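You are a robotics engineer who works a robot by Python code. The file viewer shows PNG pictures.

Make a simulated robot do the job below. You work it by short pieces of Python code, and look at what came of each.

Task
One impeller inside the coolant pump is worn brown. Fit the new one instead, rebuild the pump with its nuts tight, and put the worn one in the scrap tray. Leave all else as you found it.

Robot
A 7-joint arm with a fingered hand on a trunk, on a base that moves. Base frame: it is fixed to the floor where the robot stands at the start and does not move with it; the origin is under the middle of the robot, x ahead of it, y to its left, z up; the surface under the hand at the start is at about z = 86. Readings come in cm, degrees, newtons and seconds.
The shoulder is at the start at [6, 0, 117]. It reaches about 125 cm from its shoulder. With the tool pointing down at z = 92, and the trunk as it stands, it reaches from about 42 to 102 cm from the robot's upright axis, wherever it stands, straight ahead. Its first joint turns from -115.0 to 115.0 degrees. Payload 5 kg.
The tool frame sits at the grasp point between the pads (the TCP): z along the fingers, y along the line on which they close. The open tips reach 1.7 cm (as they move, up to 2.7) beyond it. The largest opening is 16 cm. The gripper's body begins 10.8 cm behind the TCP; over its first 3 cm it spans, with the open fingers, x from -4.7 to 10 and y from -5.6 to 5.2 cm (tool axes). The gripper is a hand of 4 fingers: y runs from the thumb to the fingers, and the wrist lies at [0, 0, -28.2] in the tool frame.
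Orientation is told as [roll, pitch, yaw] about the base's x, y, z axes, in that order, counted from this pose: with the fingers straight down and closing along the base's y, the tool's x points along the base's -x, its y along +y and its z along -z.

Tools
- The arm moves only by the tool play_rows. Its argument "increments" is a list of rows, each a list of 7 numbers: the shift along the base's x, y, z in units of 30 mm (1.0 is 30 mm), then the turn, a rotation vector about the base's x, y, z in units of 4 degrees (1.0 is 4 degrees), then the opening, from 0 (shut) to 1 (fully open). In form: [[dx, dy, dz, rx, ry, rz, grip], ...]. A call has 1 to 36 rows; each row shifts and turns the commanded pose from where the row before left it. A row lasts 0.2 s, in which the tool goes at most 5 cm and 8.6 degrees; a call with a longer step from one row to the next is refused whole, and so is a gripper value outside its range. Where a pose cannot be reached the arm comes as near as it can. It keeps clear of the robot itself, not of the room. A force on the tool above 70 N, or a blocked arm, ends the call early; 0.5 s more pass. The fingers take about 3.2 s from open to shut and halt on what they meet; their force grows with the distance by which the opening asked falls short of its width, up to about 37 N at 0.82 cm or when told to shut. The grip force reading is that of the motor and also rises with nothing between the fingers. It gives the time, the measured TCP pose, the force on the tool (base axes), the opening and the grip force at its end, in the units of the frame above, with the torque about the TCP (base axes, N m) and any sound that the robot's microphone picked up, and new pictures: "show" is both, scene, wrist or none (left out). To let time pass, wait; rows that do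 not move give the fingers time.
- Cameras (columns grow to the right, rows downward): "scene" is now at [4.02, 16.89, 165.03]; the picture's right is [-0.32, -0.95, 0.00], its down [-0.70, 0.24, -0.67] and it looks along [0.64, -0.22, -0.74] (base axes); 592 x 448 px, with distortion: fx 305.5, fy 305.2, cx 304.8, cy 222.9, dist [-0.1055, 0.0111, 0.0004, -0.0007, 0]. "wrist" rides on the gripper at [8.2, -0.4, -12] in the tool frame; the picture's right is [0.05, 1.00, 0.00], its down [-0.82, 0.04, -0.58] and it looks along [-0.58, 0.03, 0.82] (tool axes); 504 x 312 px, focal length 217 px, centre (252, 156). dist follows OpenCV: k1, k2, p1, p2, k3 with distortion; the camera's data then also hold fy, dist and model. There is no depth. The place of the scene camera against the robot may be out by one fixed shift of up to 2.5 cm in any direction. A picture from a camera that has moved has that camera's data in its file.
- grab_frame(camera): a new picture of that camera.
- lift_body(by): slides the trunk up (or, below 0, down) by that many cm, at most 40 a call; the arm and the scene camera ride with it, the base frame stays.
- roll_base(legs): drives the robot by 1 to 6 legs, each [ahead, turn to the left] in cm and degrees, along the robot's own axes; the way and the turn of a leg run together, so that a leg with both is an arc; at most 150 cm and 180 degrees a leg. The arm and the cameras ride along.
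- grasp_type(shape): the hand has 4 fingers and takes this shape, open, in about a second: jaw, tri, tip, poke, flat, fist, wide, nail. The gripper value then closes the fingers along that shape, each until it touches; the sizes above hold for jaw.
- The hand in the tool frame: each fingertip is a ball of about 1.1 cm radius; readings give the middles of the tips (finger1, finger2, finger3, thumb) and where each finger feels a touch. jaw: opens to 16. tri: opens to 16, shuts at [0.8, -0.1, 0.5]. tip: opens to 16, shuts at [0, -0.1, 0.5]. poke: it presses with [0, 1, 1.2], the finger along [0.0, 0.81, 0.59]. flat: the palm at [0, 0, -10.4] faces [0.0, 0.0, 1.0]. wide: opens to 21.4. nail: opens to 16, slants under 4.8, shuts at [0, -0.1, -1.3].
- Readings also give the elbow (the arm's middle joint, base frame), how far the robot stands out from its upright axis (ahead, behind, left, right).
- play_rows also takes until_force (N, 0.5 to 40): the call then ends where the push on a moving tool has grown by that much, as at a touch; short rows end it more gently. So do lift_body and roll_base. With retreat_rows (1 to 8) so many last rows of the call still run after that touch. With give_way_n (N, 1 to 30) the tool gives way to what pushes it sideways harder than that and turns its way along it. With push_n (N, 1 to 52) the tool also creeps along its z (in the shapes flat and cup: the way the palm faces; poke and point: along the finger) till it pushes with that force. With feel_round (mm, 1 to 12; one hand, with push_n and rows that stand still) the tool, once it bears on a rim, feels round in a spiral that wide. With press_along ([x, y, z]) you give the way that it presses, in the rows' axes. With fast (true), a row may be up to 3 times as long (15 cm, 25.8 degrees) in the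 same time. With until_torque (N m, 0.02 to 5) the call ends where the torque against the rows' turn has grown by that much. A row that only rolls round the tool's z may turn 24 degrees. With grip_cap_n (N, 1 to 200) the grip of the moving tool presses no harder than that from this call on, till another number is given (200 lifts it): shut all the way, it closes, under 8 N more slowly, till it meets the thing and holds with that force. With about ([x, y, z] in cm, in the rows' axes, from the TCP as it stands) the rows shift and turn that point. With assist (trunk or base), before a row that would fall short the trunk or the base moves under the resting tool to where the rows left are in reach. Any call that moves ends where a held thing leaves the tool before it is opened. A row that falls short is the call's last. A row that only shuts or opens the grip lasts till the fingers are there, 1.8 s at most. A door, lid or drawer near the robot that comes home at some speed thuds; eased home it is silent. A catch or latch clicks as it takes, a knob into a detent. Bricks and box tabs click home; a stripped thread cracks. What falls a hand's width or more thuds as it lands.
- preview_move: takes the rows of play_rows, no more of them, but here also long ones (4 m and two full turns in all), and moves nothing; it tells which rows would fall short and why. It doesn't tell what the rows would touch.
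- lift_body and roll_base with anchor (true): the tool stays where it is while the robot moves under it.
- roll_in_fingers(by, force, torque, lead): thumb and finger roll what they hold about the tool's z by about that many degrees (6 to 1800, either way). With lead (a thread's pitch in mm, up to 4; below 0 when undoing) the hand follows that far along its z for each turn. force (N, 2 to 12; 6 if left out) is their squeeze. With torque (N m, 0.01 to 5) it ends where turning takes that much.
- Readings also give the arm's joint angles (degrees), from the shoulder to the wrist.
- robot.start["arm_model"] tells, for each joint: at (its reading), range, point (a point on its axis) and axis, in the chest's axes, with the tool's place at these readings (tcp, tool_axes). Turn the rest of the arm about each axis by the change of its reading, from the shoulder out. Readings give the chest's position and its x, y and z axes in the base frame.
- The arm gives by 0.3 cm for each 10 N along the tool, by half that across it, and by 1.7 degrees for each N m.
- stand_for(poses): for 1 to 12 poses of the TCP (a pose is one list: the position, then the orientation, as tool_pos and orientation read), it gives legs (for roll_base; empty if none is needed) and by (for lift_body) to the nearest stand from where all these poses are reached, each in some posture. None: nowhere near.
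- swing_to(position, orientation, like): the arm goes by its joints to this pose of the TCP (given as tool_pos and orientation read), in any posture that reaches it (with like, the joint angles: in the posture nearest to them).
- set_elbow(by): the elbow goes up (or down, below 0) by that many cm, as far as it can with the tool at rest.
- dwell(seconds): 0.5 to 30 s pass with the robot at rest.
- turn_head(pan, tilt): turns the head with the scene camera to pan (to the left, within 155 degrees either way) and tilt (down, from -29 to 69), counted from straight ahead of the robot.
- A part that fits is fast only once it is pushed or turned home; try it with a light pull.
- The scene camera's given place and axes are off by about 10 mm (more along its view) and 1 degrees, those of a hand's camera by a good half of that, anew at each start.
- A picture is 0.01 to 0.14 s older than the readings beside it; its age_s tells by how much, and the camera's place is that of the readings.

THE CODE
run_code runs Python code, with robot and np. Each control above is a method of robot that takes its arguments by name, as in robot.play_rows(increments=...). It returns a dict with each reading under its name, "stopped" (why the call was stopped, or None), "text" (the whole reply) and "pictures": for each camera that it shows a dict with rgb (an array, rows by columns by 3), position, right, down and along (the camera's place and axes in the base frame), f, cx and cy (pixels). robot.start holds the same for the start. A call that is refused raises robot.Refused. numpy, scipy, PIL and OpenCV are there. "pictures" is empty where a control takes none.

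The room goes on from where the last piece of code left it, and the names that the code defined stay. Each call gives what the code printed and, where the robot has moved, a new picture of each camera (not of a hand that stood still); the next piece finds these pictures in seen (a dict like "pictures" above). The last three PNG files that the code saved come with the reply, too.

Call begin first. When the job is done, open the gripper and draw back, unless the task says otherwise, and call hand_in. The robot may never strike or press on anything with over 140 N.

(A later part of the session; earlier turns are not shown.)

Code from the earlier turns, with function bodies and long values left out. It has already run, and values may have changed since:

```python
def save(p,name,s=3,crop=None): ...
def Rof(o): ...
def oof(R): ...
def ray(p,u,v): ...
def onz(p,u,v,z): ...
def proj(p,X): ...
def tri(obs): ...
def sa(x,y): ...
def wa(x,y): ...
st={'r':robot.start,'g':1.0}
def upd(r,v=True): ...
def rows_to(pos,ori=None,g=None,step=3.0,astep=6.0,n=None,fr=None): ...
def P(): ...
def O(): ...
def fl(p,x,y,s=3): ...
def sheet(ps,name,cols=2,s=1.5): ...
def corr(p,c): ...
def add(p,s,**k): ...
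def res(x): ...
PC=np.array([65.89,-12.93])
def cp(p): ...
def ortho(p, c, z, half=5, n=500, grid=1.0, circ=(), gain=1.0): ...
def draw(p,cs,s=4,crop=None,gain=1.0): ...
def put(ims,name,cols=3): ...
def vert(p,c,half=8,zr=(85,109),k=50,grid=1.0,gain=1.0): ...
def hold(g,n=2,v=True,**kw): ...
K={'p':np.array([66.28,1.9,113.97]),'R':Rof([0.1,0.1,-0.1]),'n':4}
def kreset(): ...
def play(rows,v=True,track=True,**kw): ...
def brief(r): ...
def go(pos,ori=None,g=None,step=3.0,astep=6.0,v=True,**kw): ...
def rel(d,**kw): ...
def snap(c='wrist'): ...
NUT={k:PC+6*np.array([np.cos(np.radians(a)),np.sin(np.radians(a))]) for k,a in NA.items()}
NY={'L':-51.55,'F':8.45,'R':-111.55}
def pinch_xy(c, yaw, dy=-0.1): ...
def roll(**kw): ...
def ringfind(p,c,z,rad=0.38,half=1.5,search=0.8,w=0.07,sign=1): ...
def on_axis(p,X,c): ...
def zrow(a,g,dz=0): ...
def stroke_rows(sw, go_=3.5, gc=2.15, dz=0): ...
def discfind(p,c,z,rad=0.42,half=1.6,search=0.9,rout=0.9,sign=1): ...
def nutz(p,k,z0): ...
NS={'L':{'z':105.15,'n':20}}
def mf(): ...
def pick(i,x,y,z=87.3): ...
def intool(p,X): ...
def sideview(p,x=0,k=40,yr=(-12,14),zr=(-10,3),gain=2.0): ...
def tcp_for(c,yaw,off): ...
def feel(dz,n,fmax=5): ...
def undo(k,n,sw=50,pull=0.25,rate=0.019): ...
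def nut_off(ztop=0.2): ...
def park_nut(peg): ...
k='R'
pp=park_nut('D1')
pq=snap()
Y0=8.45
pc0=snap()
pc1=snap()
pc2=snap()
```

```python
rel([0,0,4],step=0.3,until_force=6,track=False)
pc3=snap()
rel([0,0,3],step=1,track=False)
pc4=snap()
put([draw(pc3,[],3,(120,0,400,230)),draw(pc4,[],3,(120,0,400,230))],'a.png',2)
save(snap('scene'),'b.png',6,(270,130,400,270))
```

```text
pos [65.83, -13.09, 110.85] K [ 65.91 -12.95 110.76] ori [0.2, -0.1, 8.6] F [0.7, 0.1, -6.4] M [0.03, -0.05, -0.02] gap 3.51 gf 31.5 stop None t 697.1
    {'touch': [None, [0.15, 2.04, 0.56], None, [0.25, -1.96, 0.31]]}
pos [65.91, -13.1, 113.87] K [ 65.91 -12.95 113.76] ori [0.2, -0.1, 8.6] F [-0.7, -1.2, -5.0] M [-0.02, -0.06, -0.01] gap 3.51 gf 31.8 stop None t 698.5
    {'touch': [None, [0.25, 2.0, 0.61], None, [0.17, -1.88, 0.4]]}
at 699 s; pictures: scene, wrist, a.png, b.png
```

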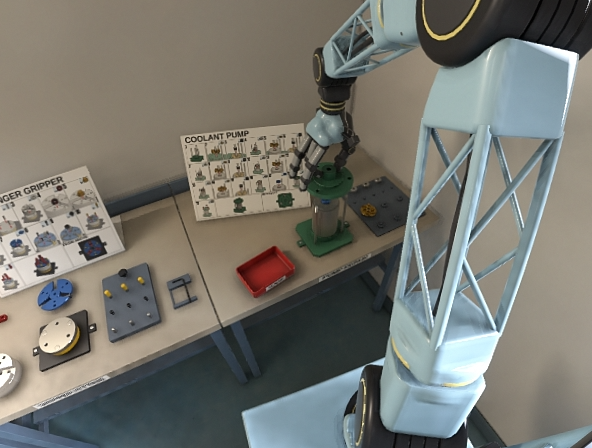

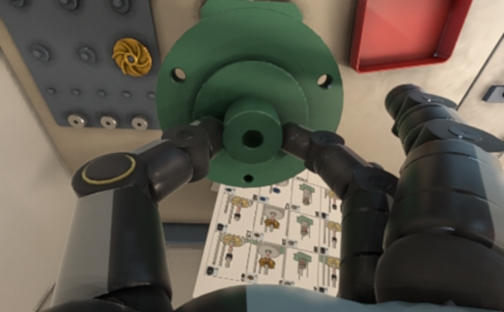

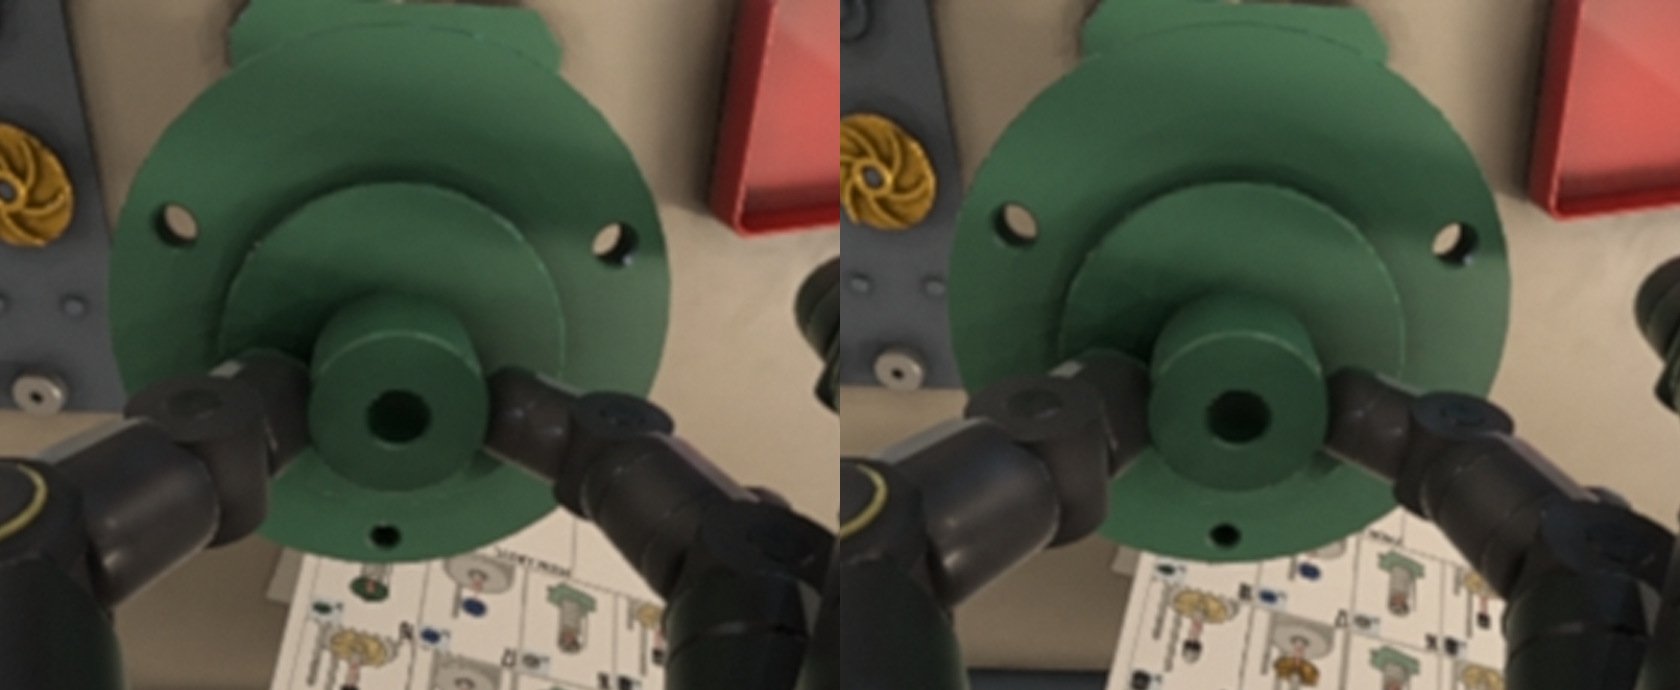

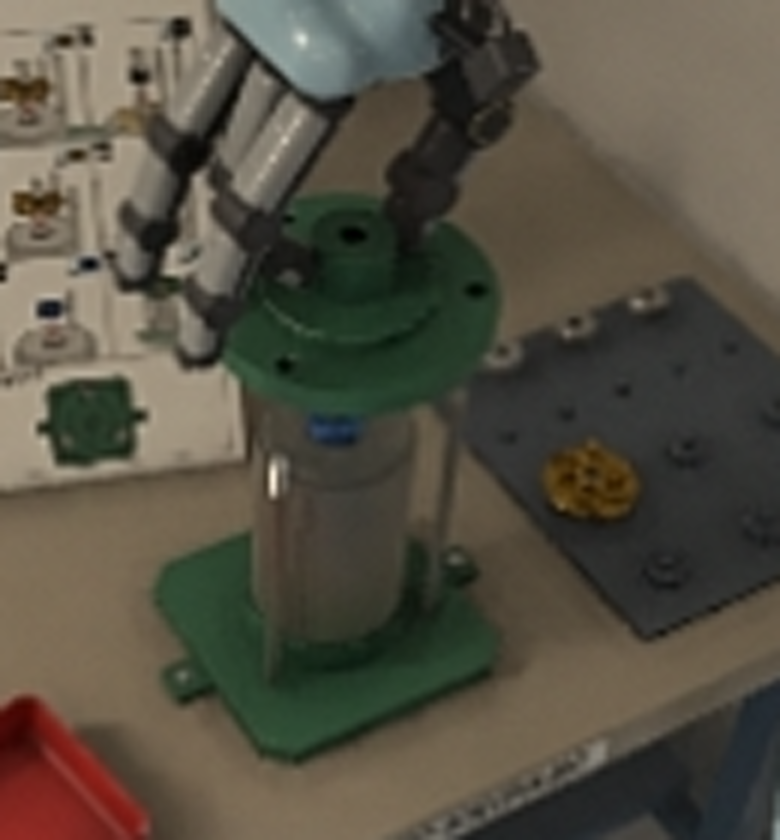

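```python
COV=np.array([74.5,21.5])
go([70,10,113.8],Y0,step=1.5,track=False)
go([*COV,100],Y0,step=1.5,track=False)
go([*COV,92],Y0,step=1,track=False)
pp=snap()
go([*COV,89.8],Y0,step=0.15,until_force=5,track=False)
feel(-0.1,1)
save(snap('scene'),'b.png',6,(160,130,320,280))
```

```text
pos [69.9, 9.89, 113.84] K [ 70.   10.  113.8] ori [0.1, 0.0, 8.6] F [-0.2, -0.2, -5.3] M [0.02, -0.03, 0.01] gap 3.51 gf 31.1 stop None t 702.2
    {'touch': [None, [0.2, 1.97, 0.62], None, [0.24, -1.87, 0.31]]}
pos [74.64, 21.12, 100.14] K [ 74.5  21.5 100. ] ori [0.1, 0.0, 8.6] F [-0.3, 0.6, -5.2] M [0.0, -0.01, -0.01] gap 3.49 gf 31.8 stop None t 705.3
    {'touch': [None, [0.19, 2.01, 0.61], None, [0.18, -1.87, 0.27]]}
pos [74.55, 21.21, 92.18] K [74.5 21.5 92. ] ori [0.2, -0.1, 8.6] F [0.1, -0.6, -5.9] M [0.0, -0.03, -0.01] gap 3.5 gf 31.8 stop None t 707.6
    {'touch': [None, [0.12, 1.95, 0.61], None, [0.19, -1.92, 0.26]]}
pos [74.46, 21.31, 90.19] K [74.46 21.31 90.19] ori [0.3, 0.1, 8.6] F [-0.7, -0.8, -3.3] M [0.12, 0.06, 0.01] gap 3.5 gf 32.9 stop stopped in row 15: the force on the tool changed by as much as was asked; the commanded pose now lies on the row's line, as far along as the tool got t 711.3
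    {'touch': [None, [0.23, 1.99, 0.57], None, [0.19, -2.02, 0.27]], 'stopped in row 15': "the force on the tool changed by as much as was asked; the commanded pose now lies on the row's line, as far along as the tool got"}
90.09 [74.47, 21.32, 90.18] [-0.47 -0.24 -2.63] gap 3.5 31.7 [None, [0.23, 2.02, 0.48], None, [0.2, -2.0, 0.34]]
at 712 s; pictures: scene, wrist, b.png
```

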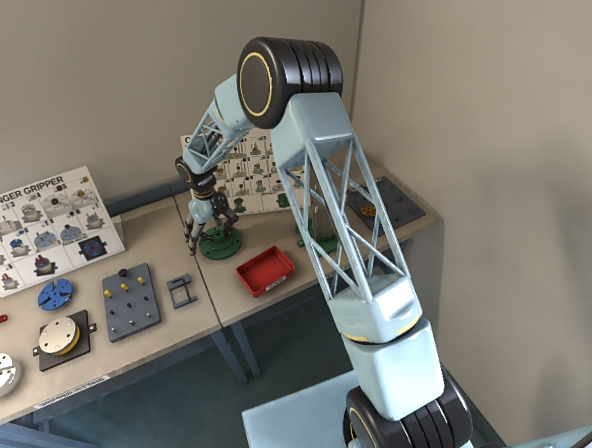

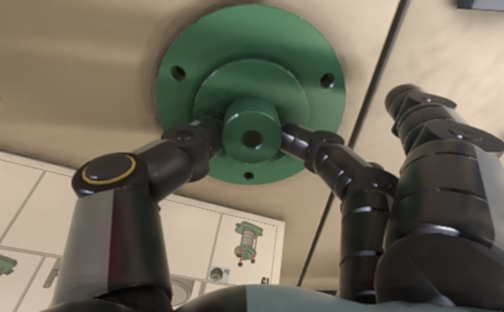

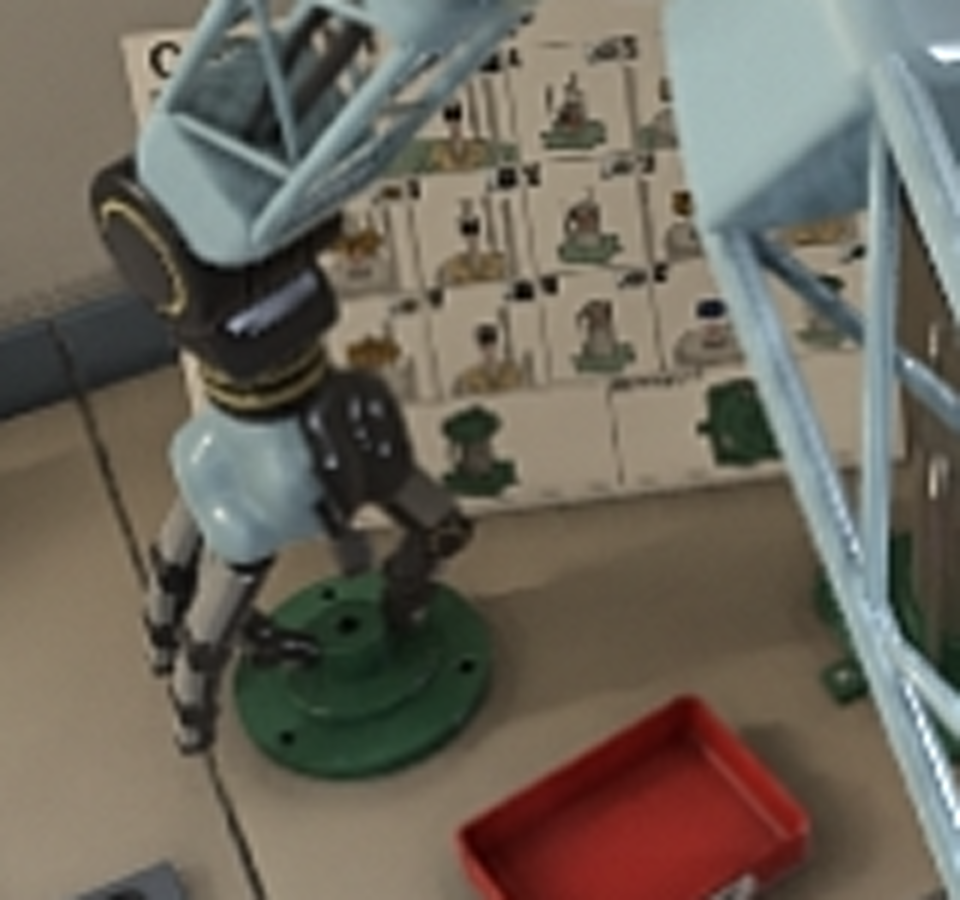

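```python
feel(-0.1,2,3)
hold(5.4/16,2)
rel([0,0,4],step=1);pcov=snap()
go([70,15,112],v=False)
go([*PC,113],Y0,g=5.4/16,v=False)
go([*PC,109],Y0);s1=snap()
go([*PC,109],-51.55);s2=snap()
go([PC[0],PC[1]+9,110],[0,-25,-90],v=False)
go([PC[0],PC[1]+9,106],[0,-42,-90]);s3=snap()
put([draw(s1,[],4,(150,10,350,200)),draw(s2,[],4,(150,10,350,200))],'a.png',2)
put([vert(s3,PC,8,(96,108),80,gain=1.3)],'b.png',1)
```

```text
89.99 [74.47, 21.32, 90.16] [-0.71 -0.62 -0.01] gap 3.5 31.8 [None, [0.11, 2.07, 0.52], None, [0.15, -1.92, 0.3]] 
89.89 [74.47, 21.31, 90.15] [-0.77 -0.73  2.67] gap 3.5 32.0 [None, [0.28, 1.95, 0.49], None, [0.22, -1.94, 0.32]] 
pos [74.49, 21.33, 90.19] K [74.46 21.31 89.89] ori [0.2, 0.0, 8.6] F [0.0, -0.4, 0.4] M [-0.01, 0.01, 0.02] gap 5.41 gf 0.0 stop None t 717.1
    {'mean force': [-0.06, -0.21, -0.37]}
pos [74.61, 21.25, 93.81] K [74.53 21.28 93.85] ori [0.2, 0.0, 8.6] F [0.5, 0.0, -0.3] M [-0.01, 0.0, 0.0] gap 5.41 gf 0.0 stop None t 718.3
pos [65.95, -12.98, 109.09] K [ 65.9  -12.94 109.02] ori [-0.2, 0.0, 8.7] F [-0.4, -1.4, 0.1] M [0.02, -0.01, 0.01] gap 5.38 gf 0.0 stop None t 723.7
pos [65.83, -12.84, 108.99] K [ 65.88 -12.92 109.  ] ori [-0.1, 0.2, -51.7] F [0.5, -1.1, 0.4] M [0.02, 0.02, 0.01] gap 5.38 gf 0.0 stop None t 726.2
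pos [65.87, -4.0, 106.04] K [ 65.89  -3.94 106.01] ori [0.0, -42.1, -90.3] F [-0.3, 1.1, -0.1] M [-0.02, 0.03, -0.01] gap 5.38 gf 0.0 stop None t 729.6
at 730 s; pictures: scene, wrist, a.png, b.png
```

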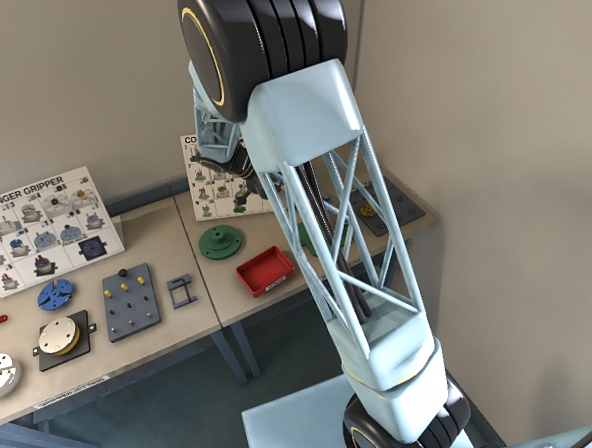

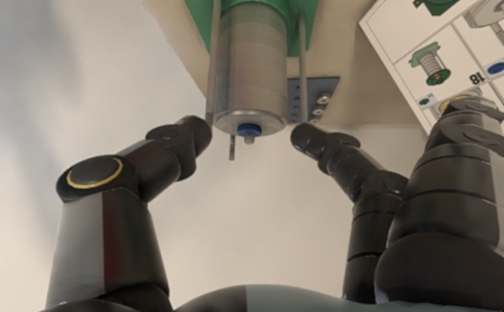

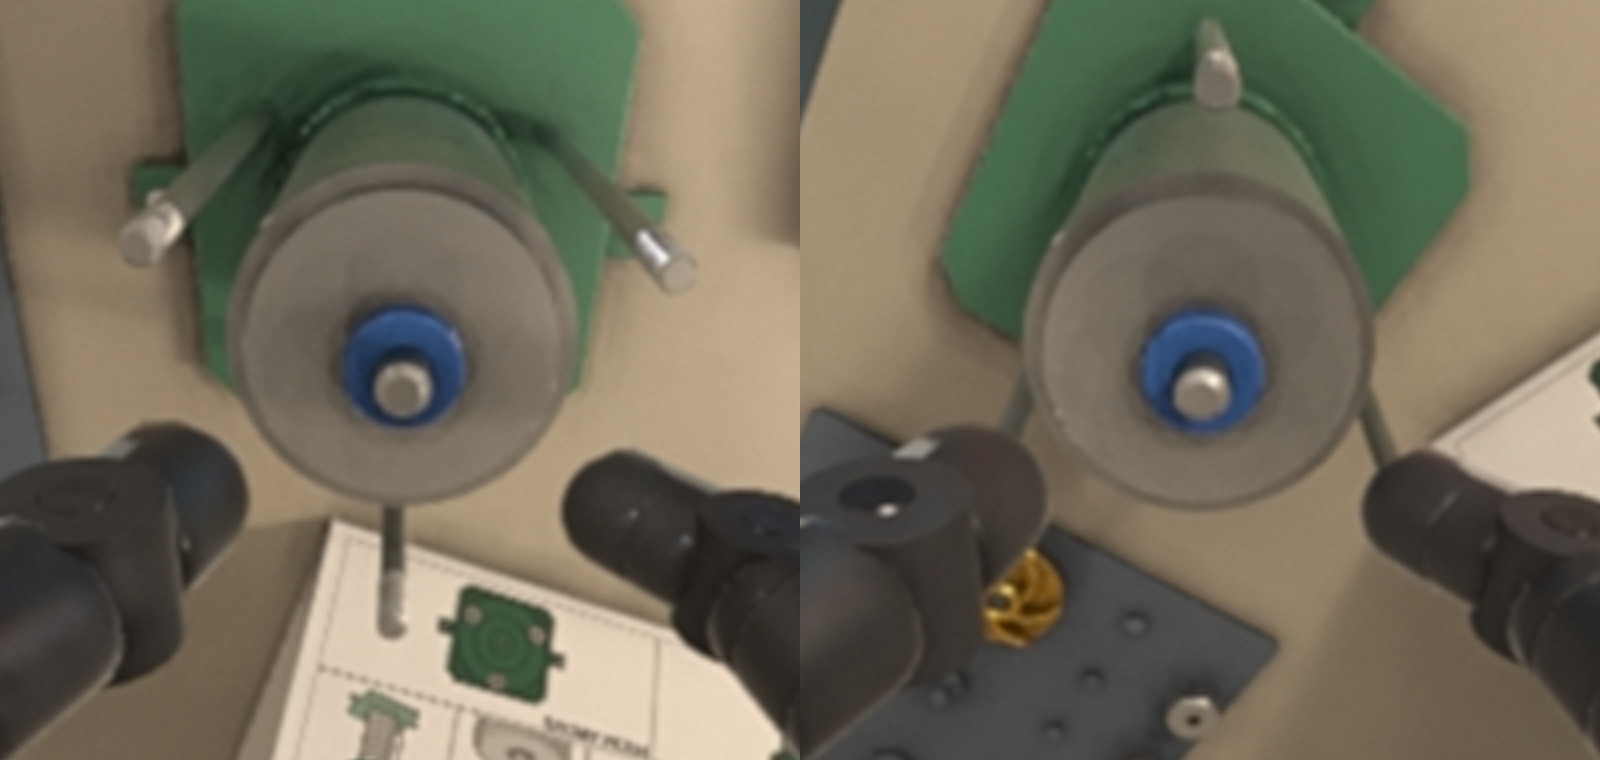

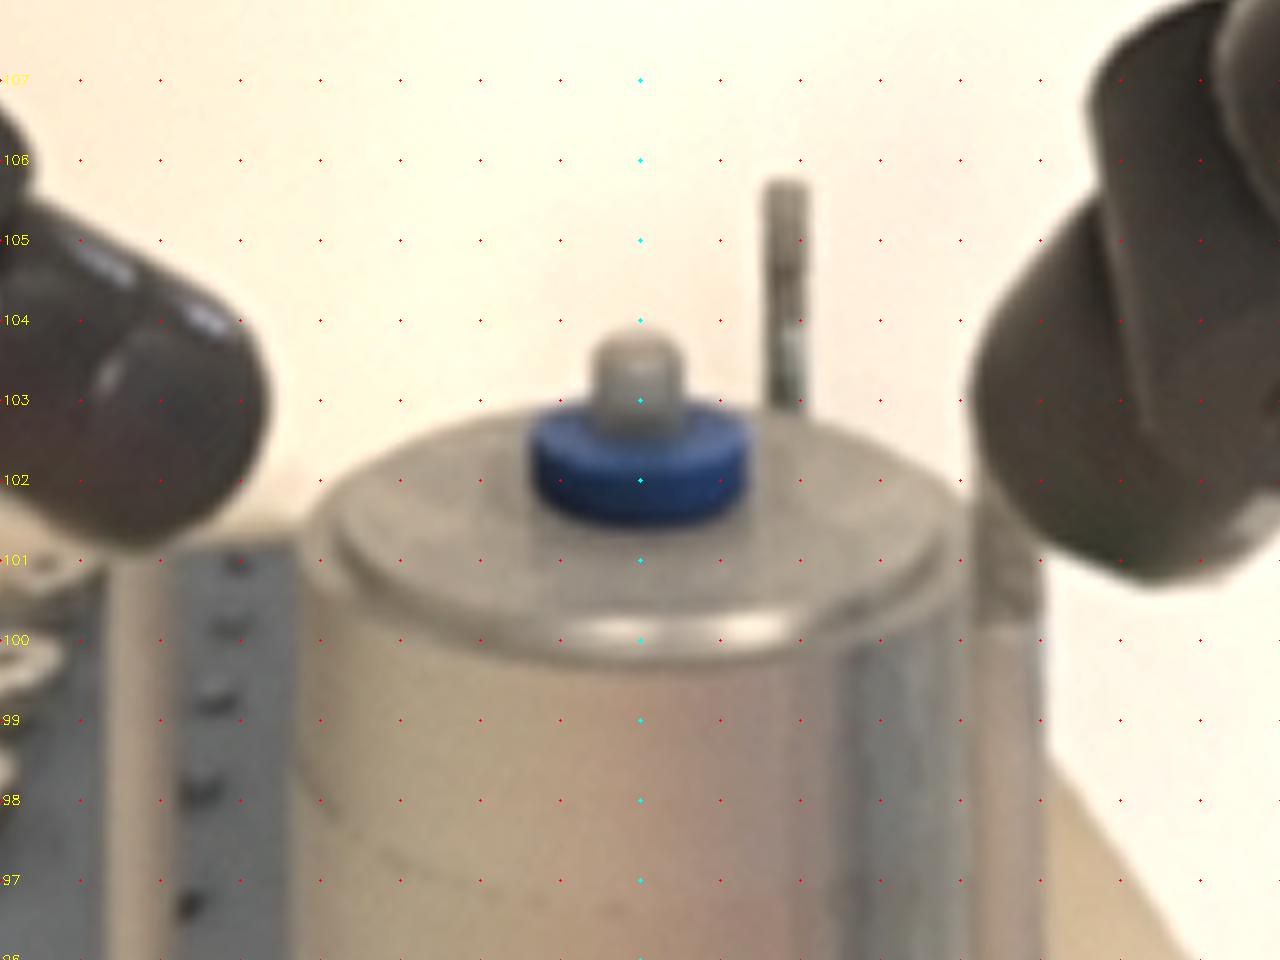

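```python
go([PC[0],PC[1]+12,112],[0,-20,-70],v=False)
go([70,3,110],Y0,v=False)
upd(robot.grasp_type(shape='nail'),False);st['g']=1
hold(3.8/16,2);print(st['r']['fingertips'])
go([72,3,90],Y0);n1=snap()
go([72,3,85.5],Y0,step=0.15,until_force=2.5)
print(st['r']['fingertips'])
n2=snap()
rel([0,0,5])
put([draw(n1,[],4,(110,90,400,230),1.6),draw(n2,[],4,(110,90,400,230),1.6)],'a.png',1)
```

```text
pos [69.96, 2.97, 110.06] K [ 69.99   3.   110.02] ori [-0.2, 0.1, 8.5] F [0.5, 0.1, -1.0] M [0.0, 0.02, -0.03] gap 3.86 gf 0.1 stop None t 738.7
    {'mean force': [0.06, -0.09, -0.05]}
[[3.06, 12.36, -1.34], [0.0, 2.94, -1.28], [-3.02, 12.42, -1.55], [0.03, -3.19, -1.42]]
pos [71.94, 3.03, 90.03] K [71.99  3.   90.  ] ori [-0.2, 0.1, 8.5] F [0.1, 1.0, 0.0] M [0.03, 0.02, -0.01] gap 3.75 gf 0.1 stop None t 740.6
pos [71.88, 3.01, 86.66] K [71.88  3.01 86.66] ori [0.3, -0.1, 8.3] F [-0.1, 0.6, 1.8] M [0.22, -0.03, 0.07] gap 3.78 gf 0.1 stop stopped in row 25: the force on the tool changed by as much as was asked; the commanded pose now lies on the row's line, as far along as the tool got t 746.1
    {'touch': [None, None, [-2.93, 12.44, -0.67], None], 'stopped in row 25': "the force on the tool changed by as much as was asked; the commanded pose now lies on the row's line, as far along as the tool got"}
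[[2.96, 12.24, -1.24], [0.0, 2.94, -1.28], [-3.0, 12.51, -1.63], [0.03, -3.19, -1.42]]
pos [72.12, 2.99, 91.53] K [72.    3.   91.59] ori [-0.1, -0.1, 8.4] F [0.4, -0.6, 0.0] M [0.02, 0.03, 0.02] gap 3.78 gf 0.1 stop None t 747.1
at 747 s; pictures: scene, wrist, a.png
```

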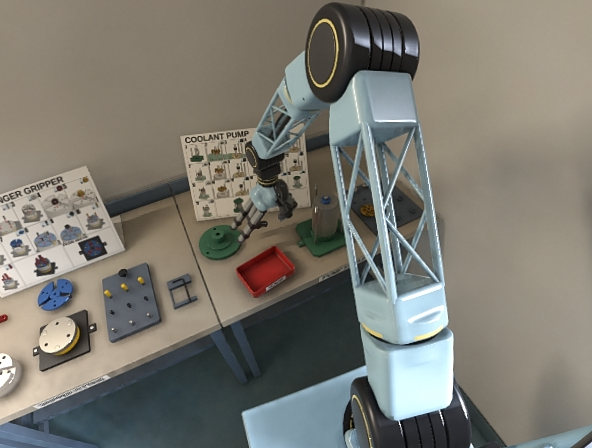

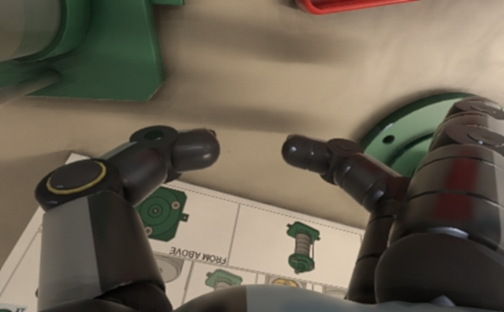

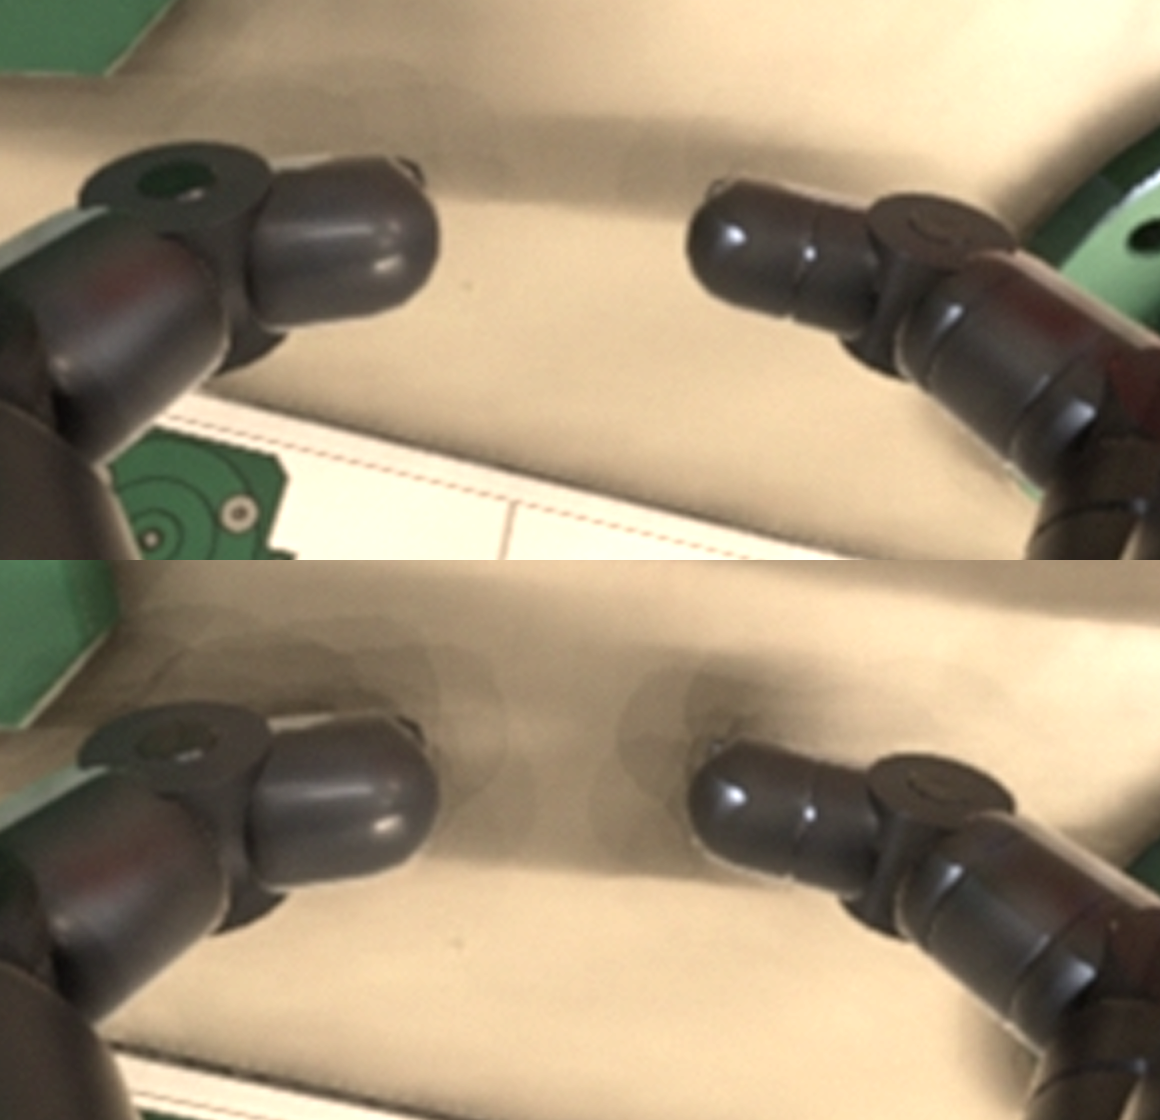

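```python
go([70,3,111],Y0,v=False)
upd(robot.grasp_type(shape='tip'),False);st['g']=1
go([*PC,110],Y0,g=3.7/16,v=False)
go([*PC,105.5],Y0);b0=snap()
go([*PC,103.3],Y0,step=0.12,until_force=2.5)
print(st['r']['fingertips'])
b1=snap()
put([ortho(b0,PC,102.6,3,circ=[1.4,0.6]),ortho(b1,PC,102.6,3,circ=[1.4,0.6])],'a.png',2)
```

```text
pos [65.93, -13.01, 105.44] K [ 65.9  -12.95 105.49] ori [-0.1, 0.0, 8.4] F [0.2, -0.3, 0.6] M [0.0, 0.0, -0.04] gap 3.67 gf 0.1 stop None t 752.8
pos [65.86, -12.98, 103.74] K [ 65.86 -12.98 103.74] ori [-0.1, 0.0, 8.4] F [0.5, -0.1, 1.6] M [0.01, 0.0, -0.01] gap 3.64 gf 0.1 stop stopped in row 18: the force on the tool changed by as much as was asked; the commanded pose now lies on the row's line, as far along as the tool got t 756.9
    {'touch': [None, [0.05, 2.81, 1.98], None, None], 'stopped in row 18': "the force on the tool changed by as much as was asked; the commanded pose now lies on the row's line, as far along as the tool got"}
[[3.04, 12.51, -1.5], [-0.02, 2.84, 0.55], [-3.01, 12.51, -1.5], [0.0, -3.24, 0.37]]
at 757 s; pictures: scene, wrist, a.png
```

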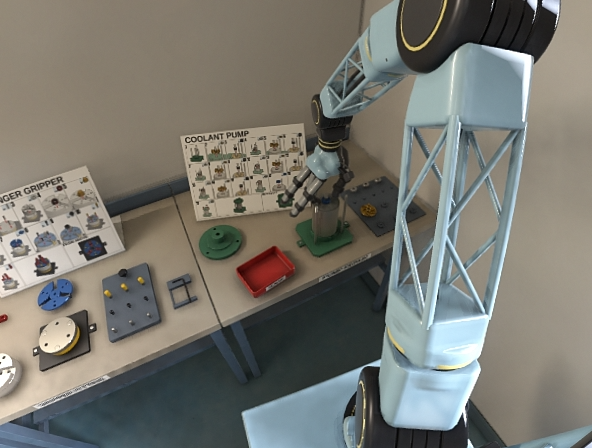

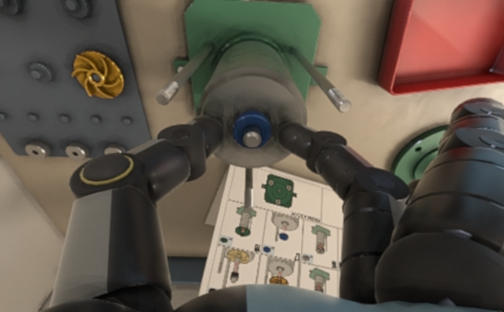

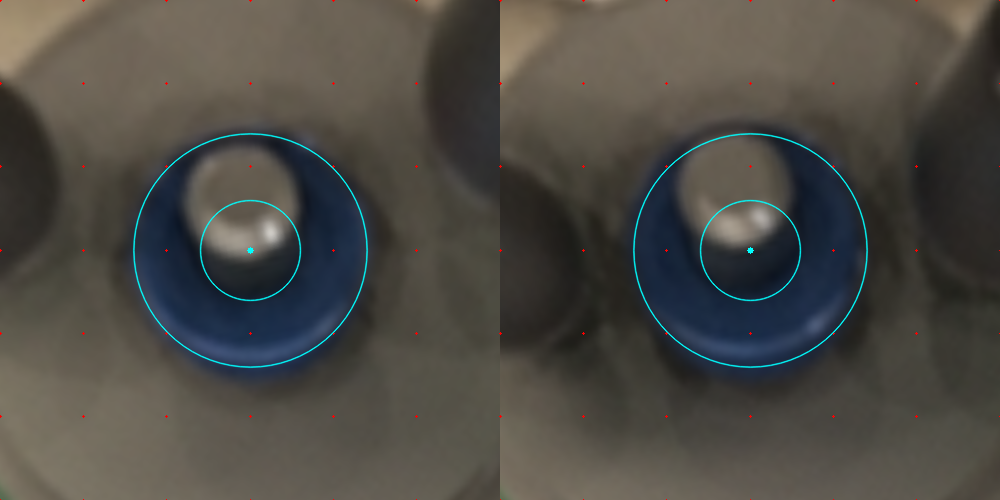

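```python
hold(1.7/16,3,grip_cap_n=8)
print(st['r']['fingertips'])
b2=snap()
feel(0.2,4,5)
b3=snap()
put([draw(b2,[],5,(180,80,320,190),1.4),draw(b3,[],5,(180,80,320,190),1.4)],'a.png',2)
```

```text
pos [65.88, -13.04, 103.74] K [ 65.86 -12.98 103.74] ori [-0.1, 0.0, 8.4] F [-0.2, 1.4, 0.6] M [0.0, 0.02, -0.01] gap 2.46 gf 4.7 stop None t 758.0
    {'mean force': [0.01, 0.5, 0.89], 'touch': [None, [0.04, 1.43, 1.12], None, [-0.13, -1.32, 1.12]]}
[[3.01, 12.03, -1.14], [-0.05, 2.07, 0.48], [-3.0, 11.86, -1.02], [0.04, -2.29, 0.22]]
103.94 [65.88, -13.03, 103.93] [-0.46  2.09  1.76] gap 1.82 5.1 [None, [-0.1, 1.28, 1.35], None, [-0.16, -1.33, 1.27]] 
104.14 [65.73, -13.11, 104.23] [-0.24  1.1   1.29] gap 1.67 1.3 [None, [-0.07, 1.31, 1.53], None, None] 
104.27 [65.74, -13.14, 104.27] [0.19 1.28 0.15] gap 1.86 0.1 None
at 762 s; pictures: scene, wrist, a.png
```

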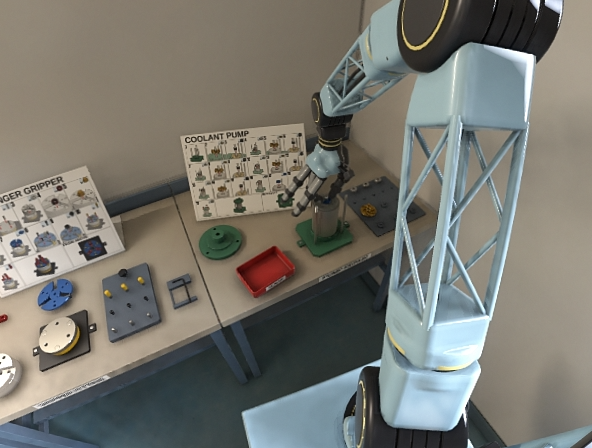

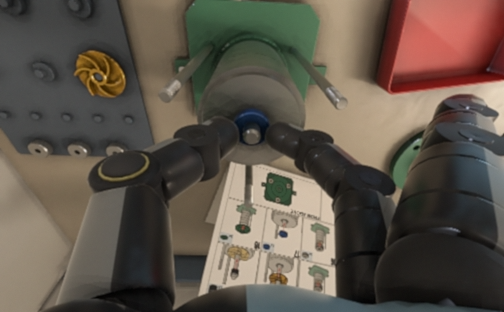

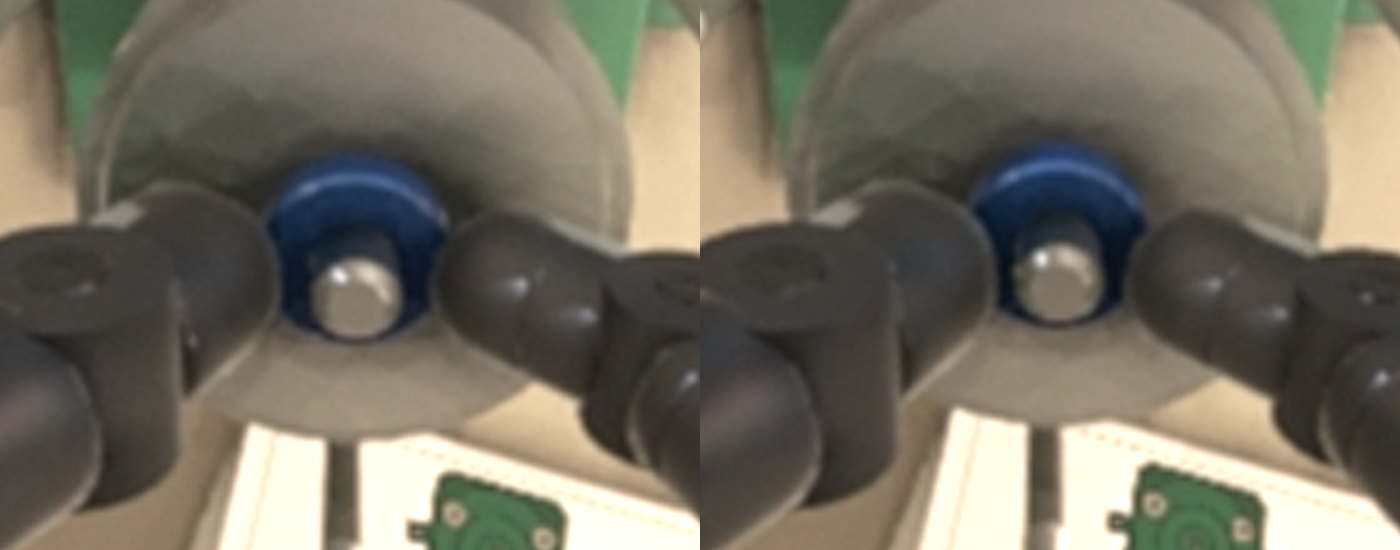

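```python
hold(3.7/16,1,v=False)
go([*PC,110],Y0,v=False)
upd(robot.grasp_type(shape='nail'),False);st['g']=1
hold(3.9/16,2,v=False)
go([*PC,103.5],Y0,step=1.5)
go([*PC,101.2],Y0,step=0.12,until_force=3)
print(st['r']['fingertips'])
b1=snap()
put([draw(b1,[],5,(130,60,370,210),1.4)],'a.png',1)
```

```text
pos [65.74, -12.9, 103.42] K [ 65.84 -12.92 103.47] ori [-0.1, 0.0, 8.5] F [-0.6, -0.5, 0.1] M [0.03, 0.02, 0.0] gap 3.95 gf 0.0 stop None t 769.8
pos [65.86, -12.66, 101.76] K [ 65.86 -12.66 101.76] ori [0.0, 0.0, 8.5] F [0.0, 0.2, 1.9] M [0.06, 0.01, -0.02] gap 3.86 gf 0.0 stop stopped in row 18: the force on the tool changed by as much as was asked; the commanded pose now lies on the row's line, as far along as the tool got t 774.0
    {'touch': [None, [0.09, 2.37, -0.07], None, None], 'stopped in row 18': "the force on the tool changed by as much as was asked; the commanded pose now lies on the row's line, as far along as the tool got"}
[[3.0, 12.41, -1.51], [-0.01, 3.0, -1.17], [-3.03, 12.15, -1.25], [-0.01, -3.13, -1.41]]
at 774 s; pictures: scene, wrist, a.png
```

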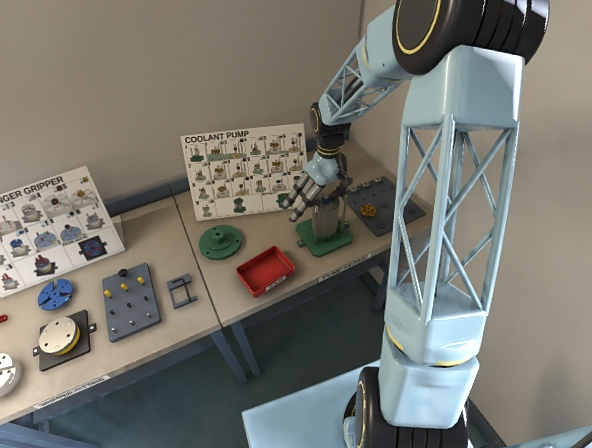

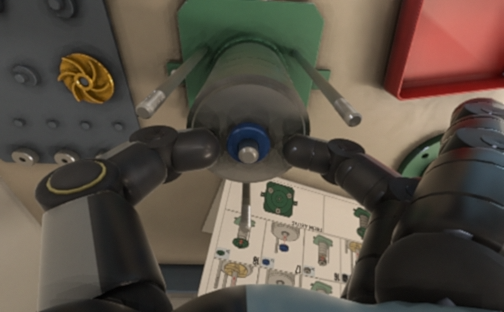

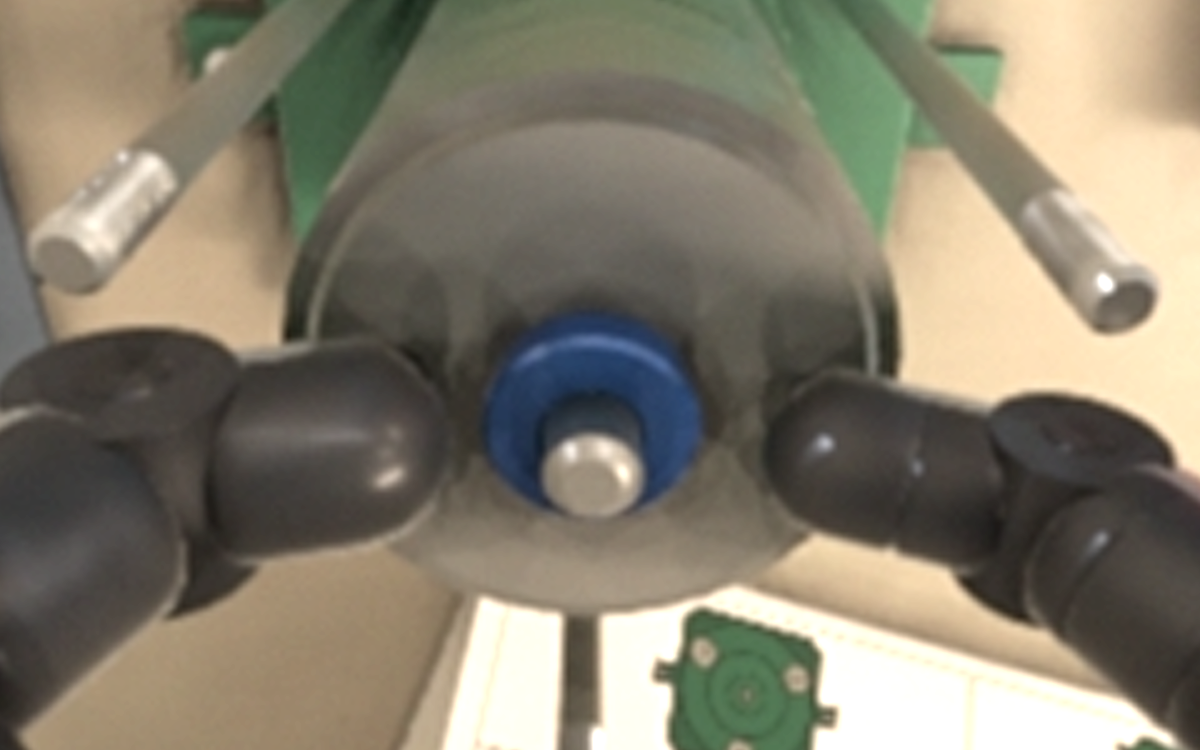

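```python
rel([0.02,-0.17,0],track=False)
hold(1.4/16,5,grip_cap_n=6,push_n=3)
print(st['r']['fingertips'])
b2=snap()
feel(0.2,4,6)
b3=snap()
put([draw(b2,[],5,(180,80,320,190),1.4),draw(b3,[],5,(180,80,320,190),1.4)],'a.png',2)
```

```text
pos [65.89, -12.98, 101.85] K [ 65.88 -12.83 101.76] ori [0.0, 0.0, 8.5] F [1.0, -0.1, 1.6] M [0.02, 0.01, -0.01] gap 3.85 gf 0.1 stop None t 774.4
    {'touch': [None, [0.02, 2.36, -0.06], None, None]}
pos [65.88, -12.94, 101.5] K [ 65.88 -12.94 101.5 ] ori [-0.1, 0.0, 8.5] F [0.0, -0.3, 3.2] M [0.01, 0.04, -0.01] gap 2.35 gf 5.8 stop None t 776.6
    {'mean force': [-0.02, 0.12, 3.28], 'touch': [None, [-0.01, 1.43, -0.9], None, [-0.01, -1.58, -0.87]]}
[[2.98, 9.52, 0.49], [-0.02, 2.03, -1.22], [-2.99, 9.85, 0.34], [0.04, -2.51, -1.51]]
101.7 [65.89, -12.93, 101.74] [-0.24  0.34  0.45] gap 2.26 5.7 [None, [0.05, 1.23, -0.95], None, [-0.05, -1.51, -0.96]] 
101.9 [65.83, -12.69, 101.94] [0.2  1.04 1.2 ] gap 2.09 6.5 [None, [-0.05, 1.17, -0.92], None, [0.13, -1.52, -0.43]] 
102.1 [65.82, -12.82, 102.08] [ 0.34  2.41 -0.22] gap 1.96 6.1 [None, [-0.09, 1.28, -0.89], None, [-0.02, -1.48, -0.33]] 
102.3 [65.84, -12.78, 102.35] [-0.98  1.03 -0.15] gap 1.9 6.1 [None, [-0.17, 1.22, -0.34], None, [0.11, -1.48, -0.23]]
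at 781 s; pictures: scene, wrist, a.png
```

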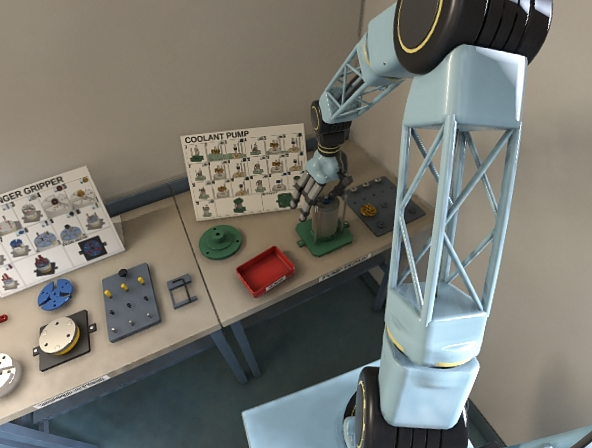

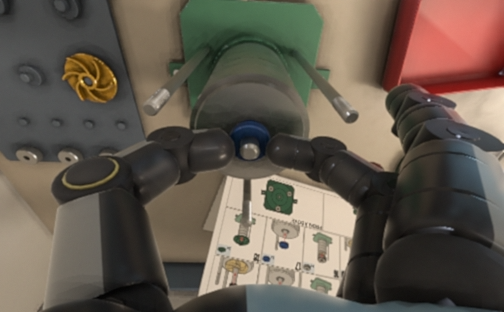

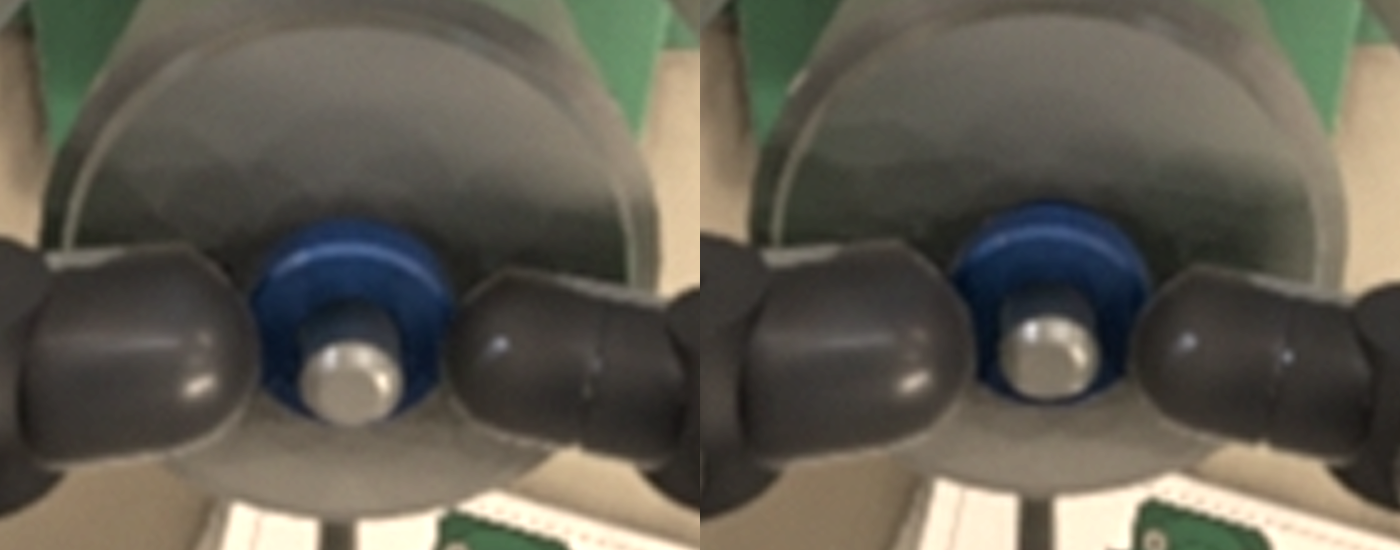

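```python
feel(0.2,3,6)
b4=snap()
put([draw(b3,[],5,(180,80,320,190),1.4),draw(b4,[],5,(180,80,320,190),1.4)],'a.png',2)
```

```text
102.5 [65.91, -12.79, 102.43] [-1.65  1.15 -0.26] gap 1.88 6.1 [None, [-0.14, 1.31, -0.3], None, [0.17, -1.54, -0.25]] 
102.7 [65.87, -12.87, 102.69] [-0.84  0.79 -0.23] gap 1.87 5.7 [None, [-0.19, 1.2, -0.31], None, [0.17, -1.5, -0.22]] 
102.9 [65.98, -12.88, 102.87] [ 0.14  2.08 -0.23] gap 1.88 6.2 [None, [-0.19, 1.39, -0.29], None, [0.17, -1.49, -0.18]]
at 783 s; pictures: scene, wrist, a.png
```

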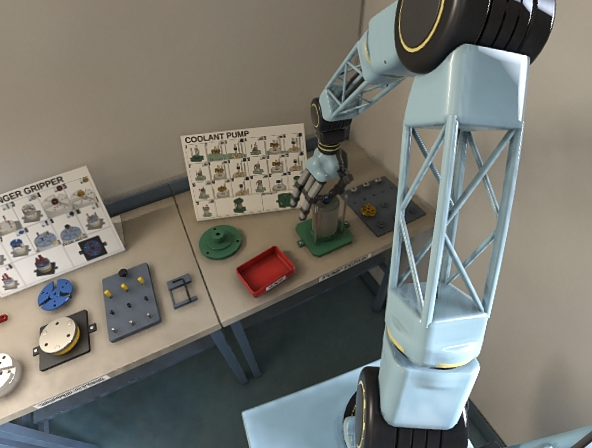

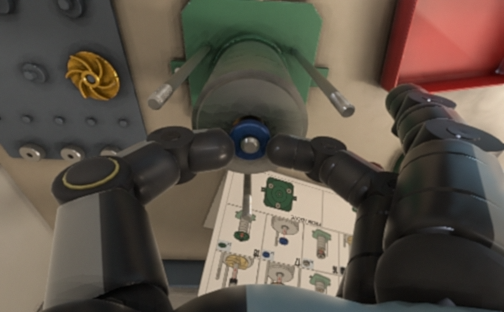

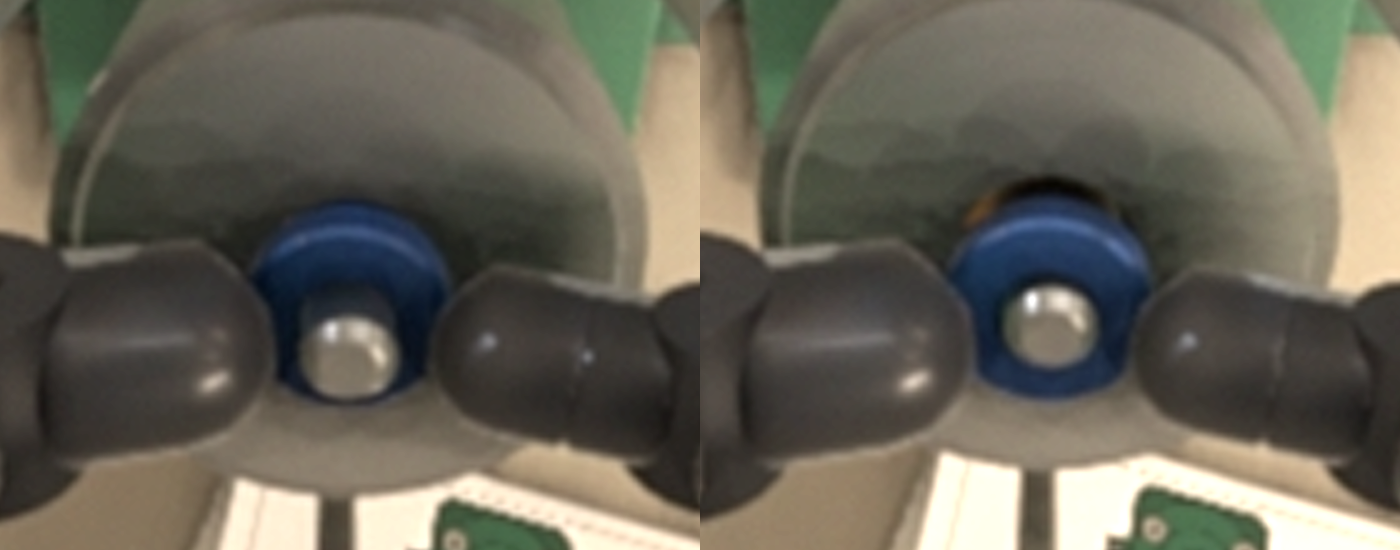

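```python
g=st['g']
play([zrow(0,g,0.2),zrow(0,g,-0.2)]*6+[zrow(0,g)]*20,track=False)
print(st['r']['fingertips'])
b5=snap()
put([draw(b4,[],5,(180,80,320,190),1.4),draw(b5,[],5,(180,80,320,190),1.4)],'a.png',2)
```

```text
pos [65.89, -12.87, 102.81] K [ 65.88 -12.94 102.9 ] ori [-0.1, 0.0, 8.5] F [-0.3, 0.0, 0.0] M [0.01, -0.02, -0.01] gap 1.83 gf 6.1 stop None t 789.8
    {'mean force': [0.01, -0.01, -0.1], 'touch': [None, [-0.18, 1.25, -0.11], None, [0.26, -1.48, -0.19]]}
[[2.96, 9.45, 0.39], [-0.01, 1.94, -1.19], [-3.01, 9.38, 0.49], [0.04, -2.34, -1.28]]
at 790 s; pictures: scene, wrist, a.png
```

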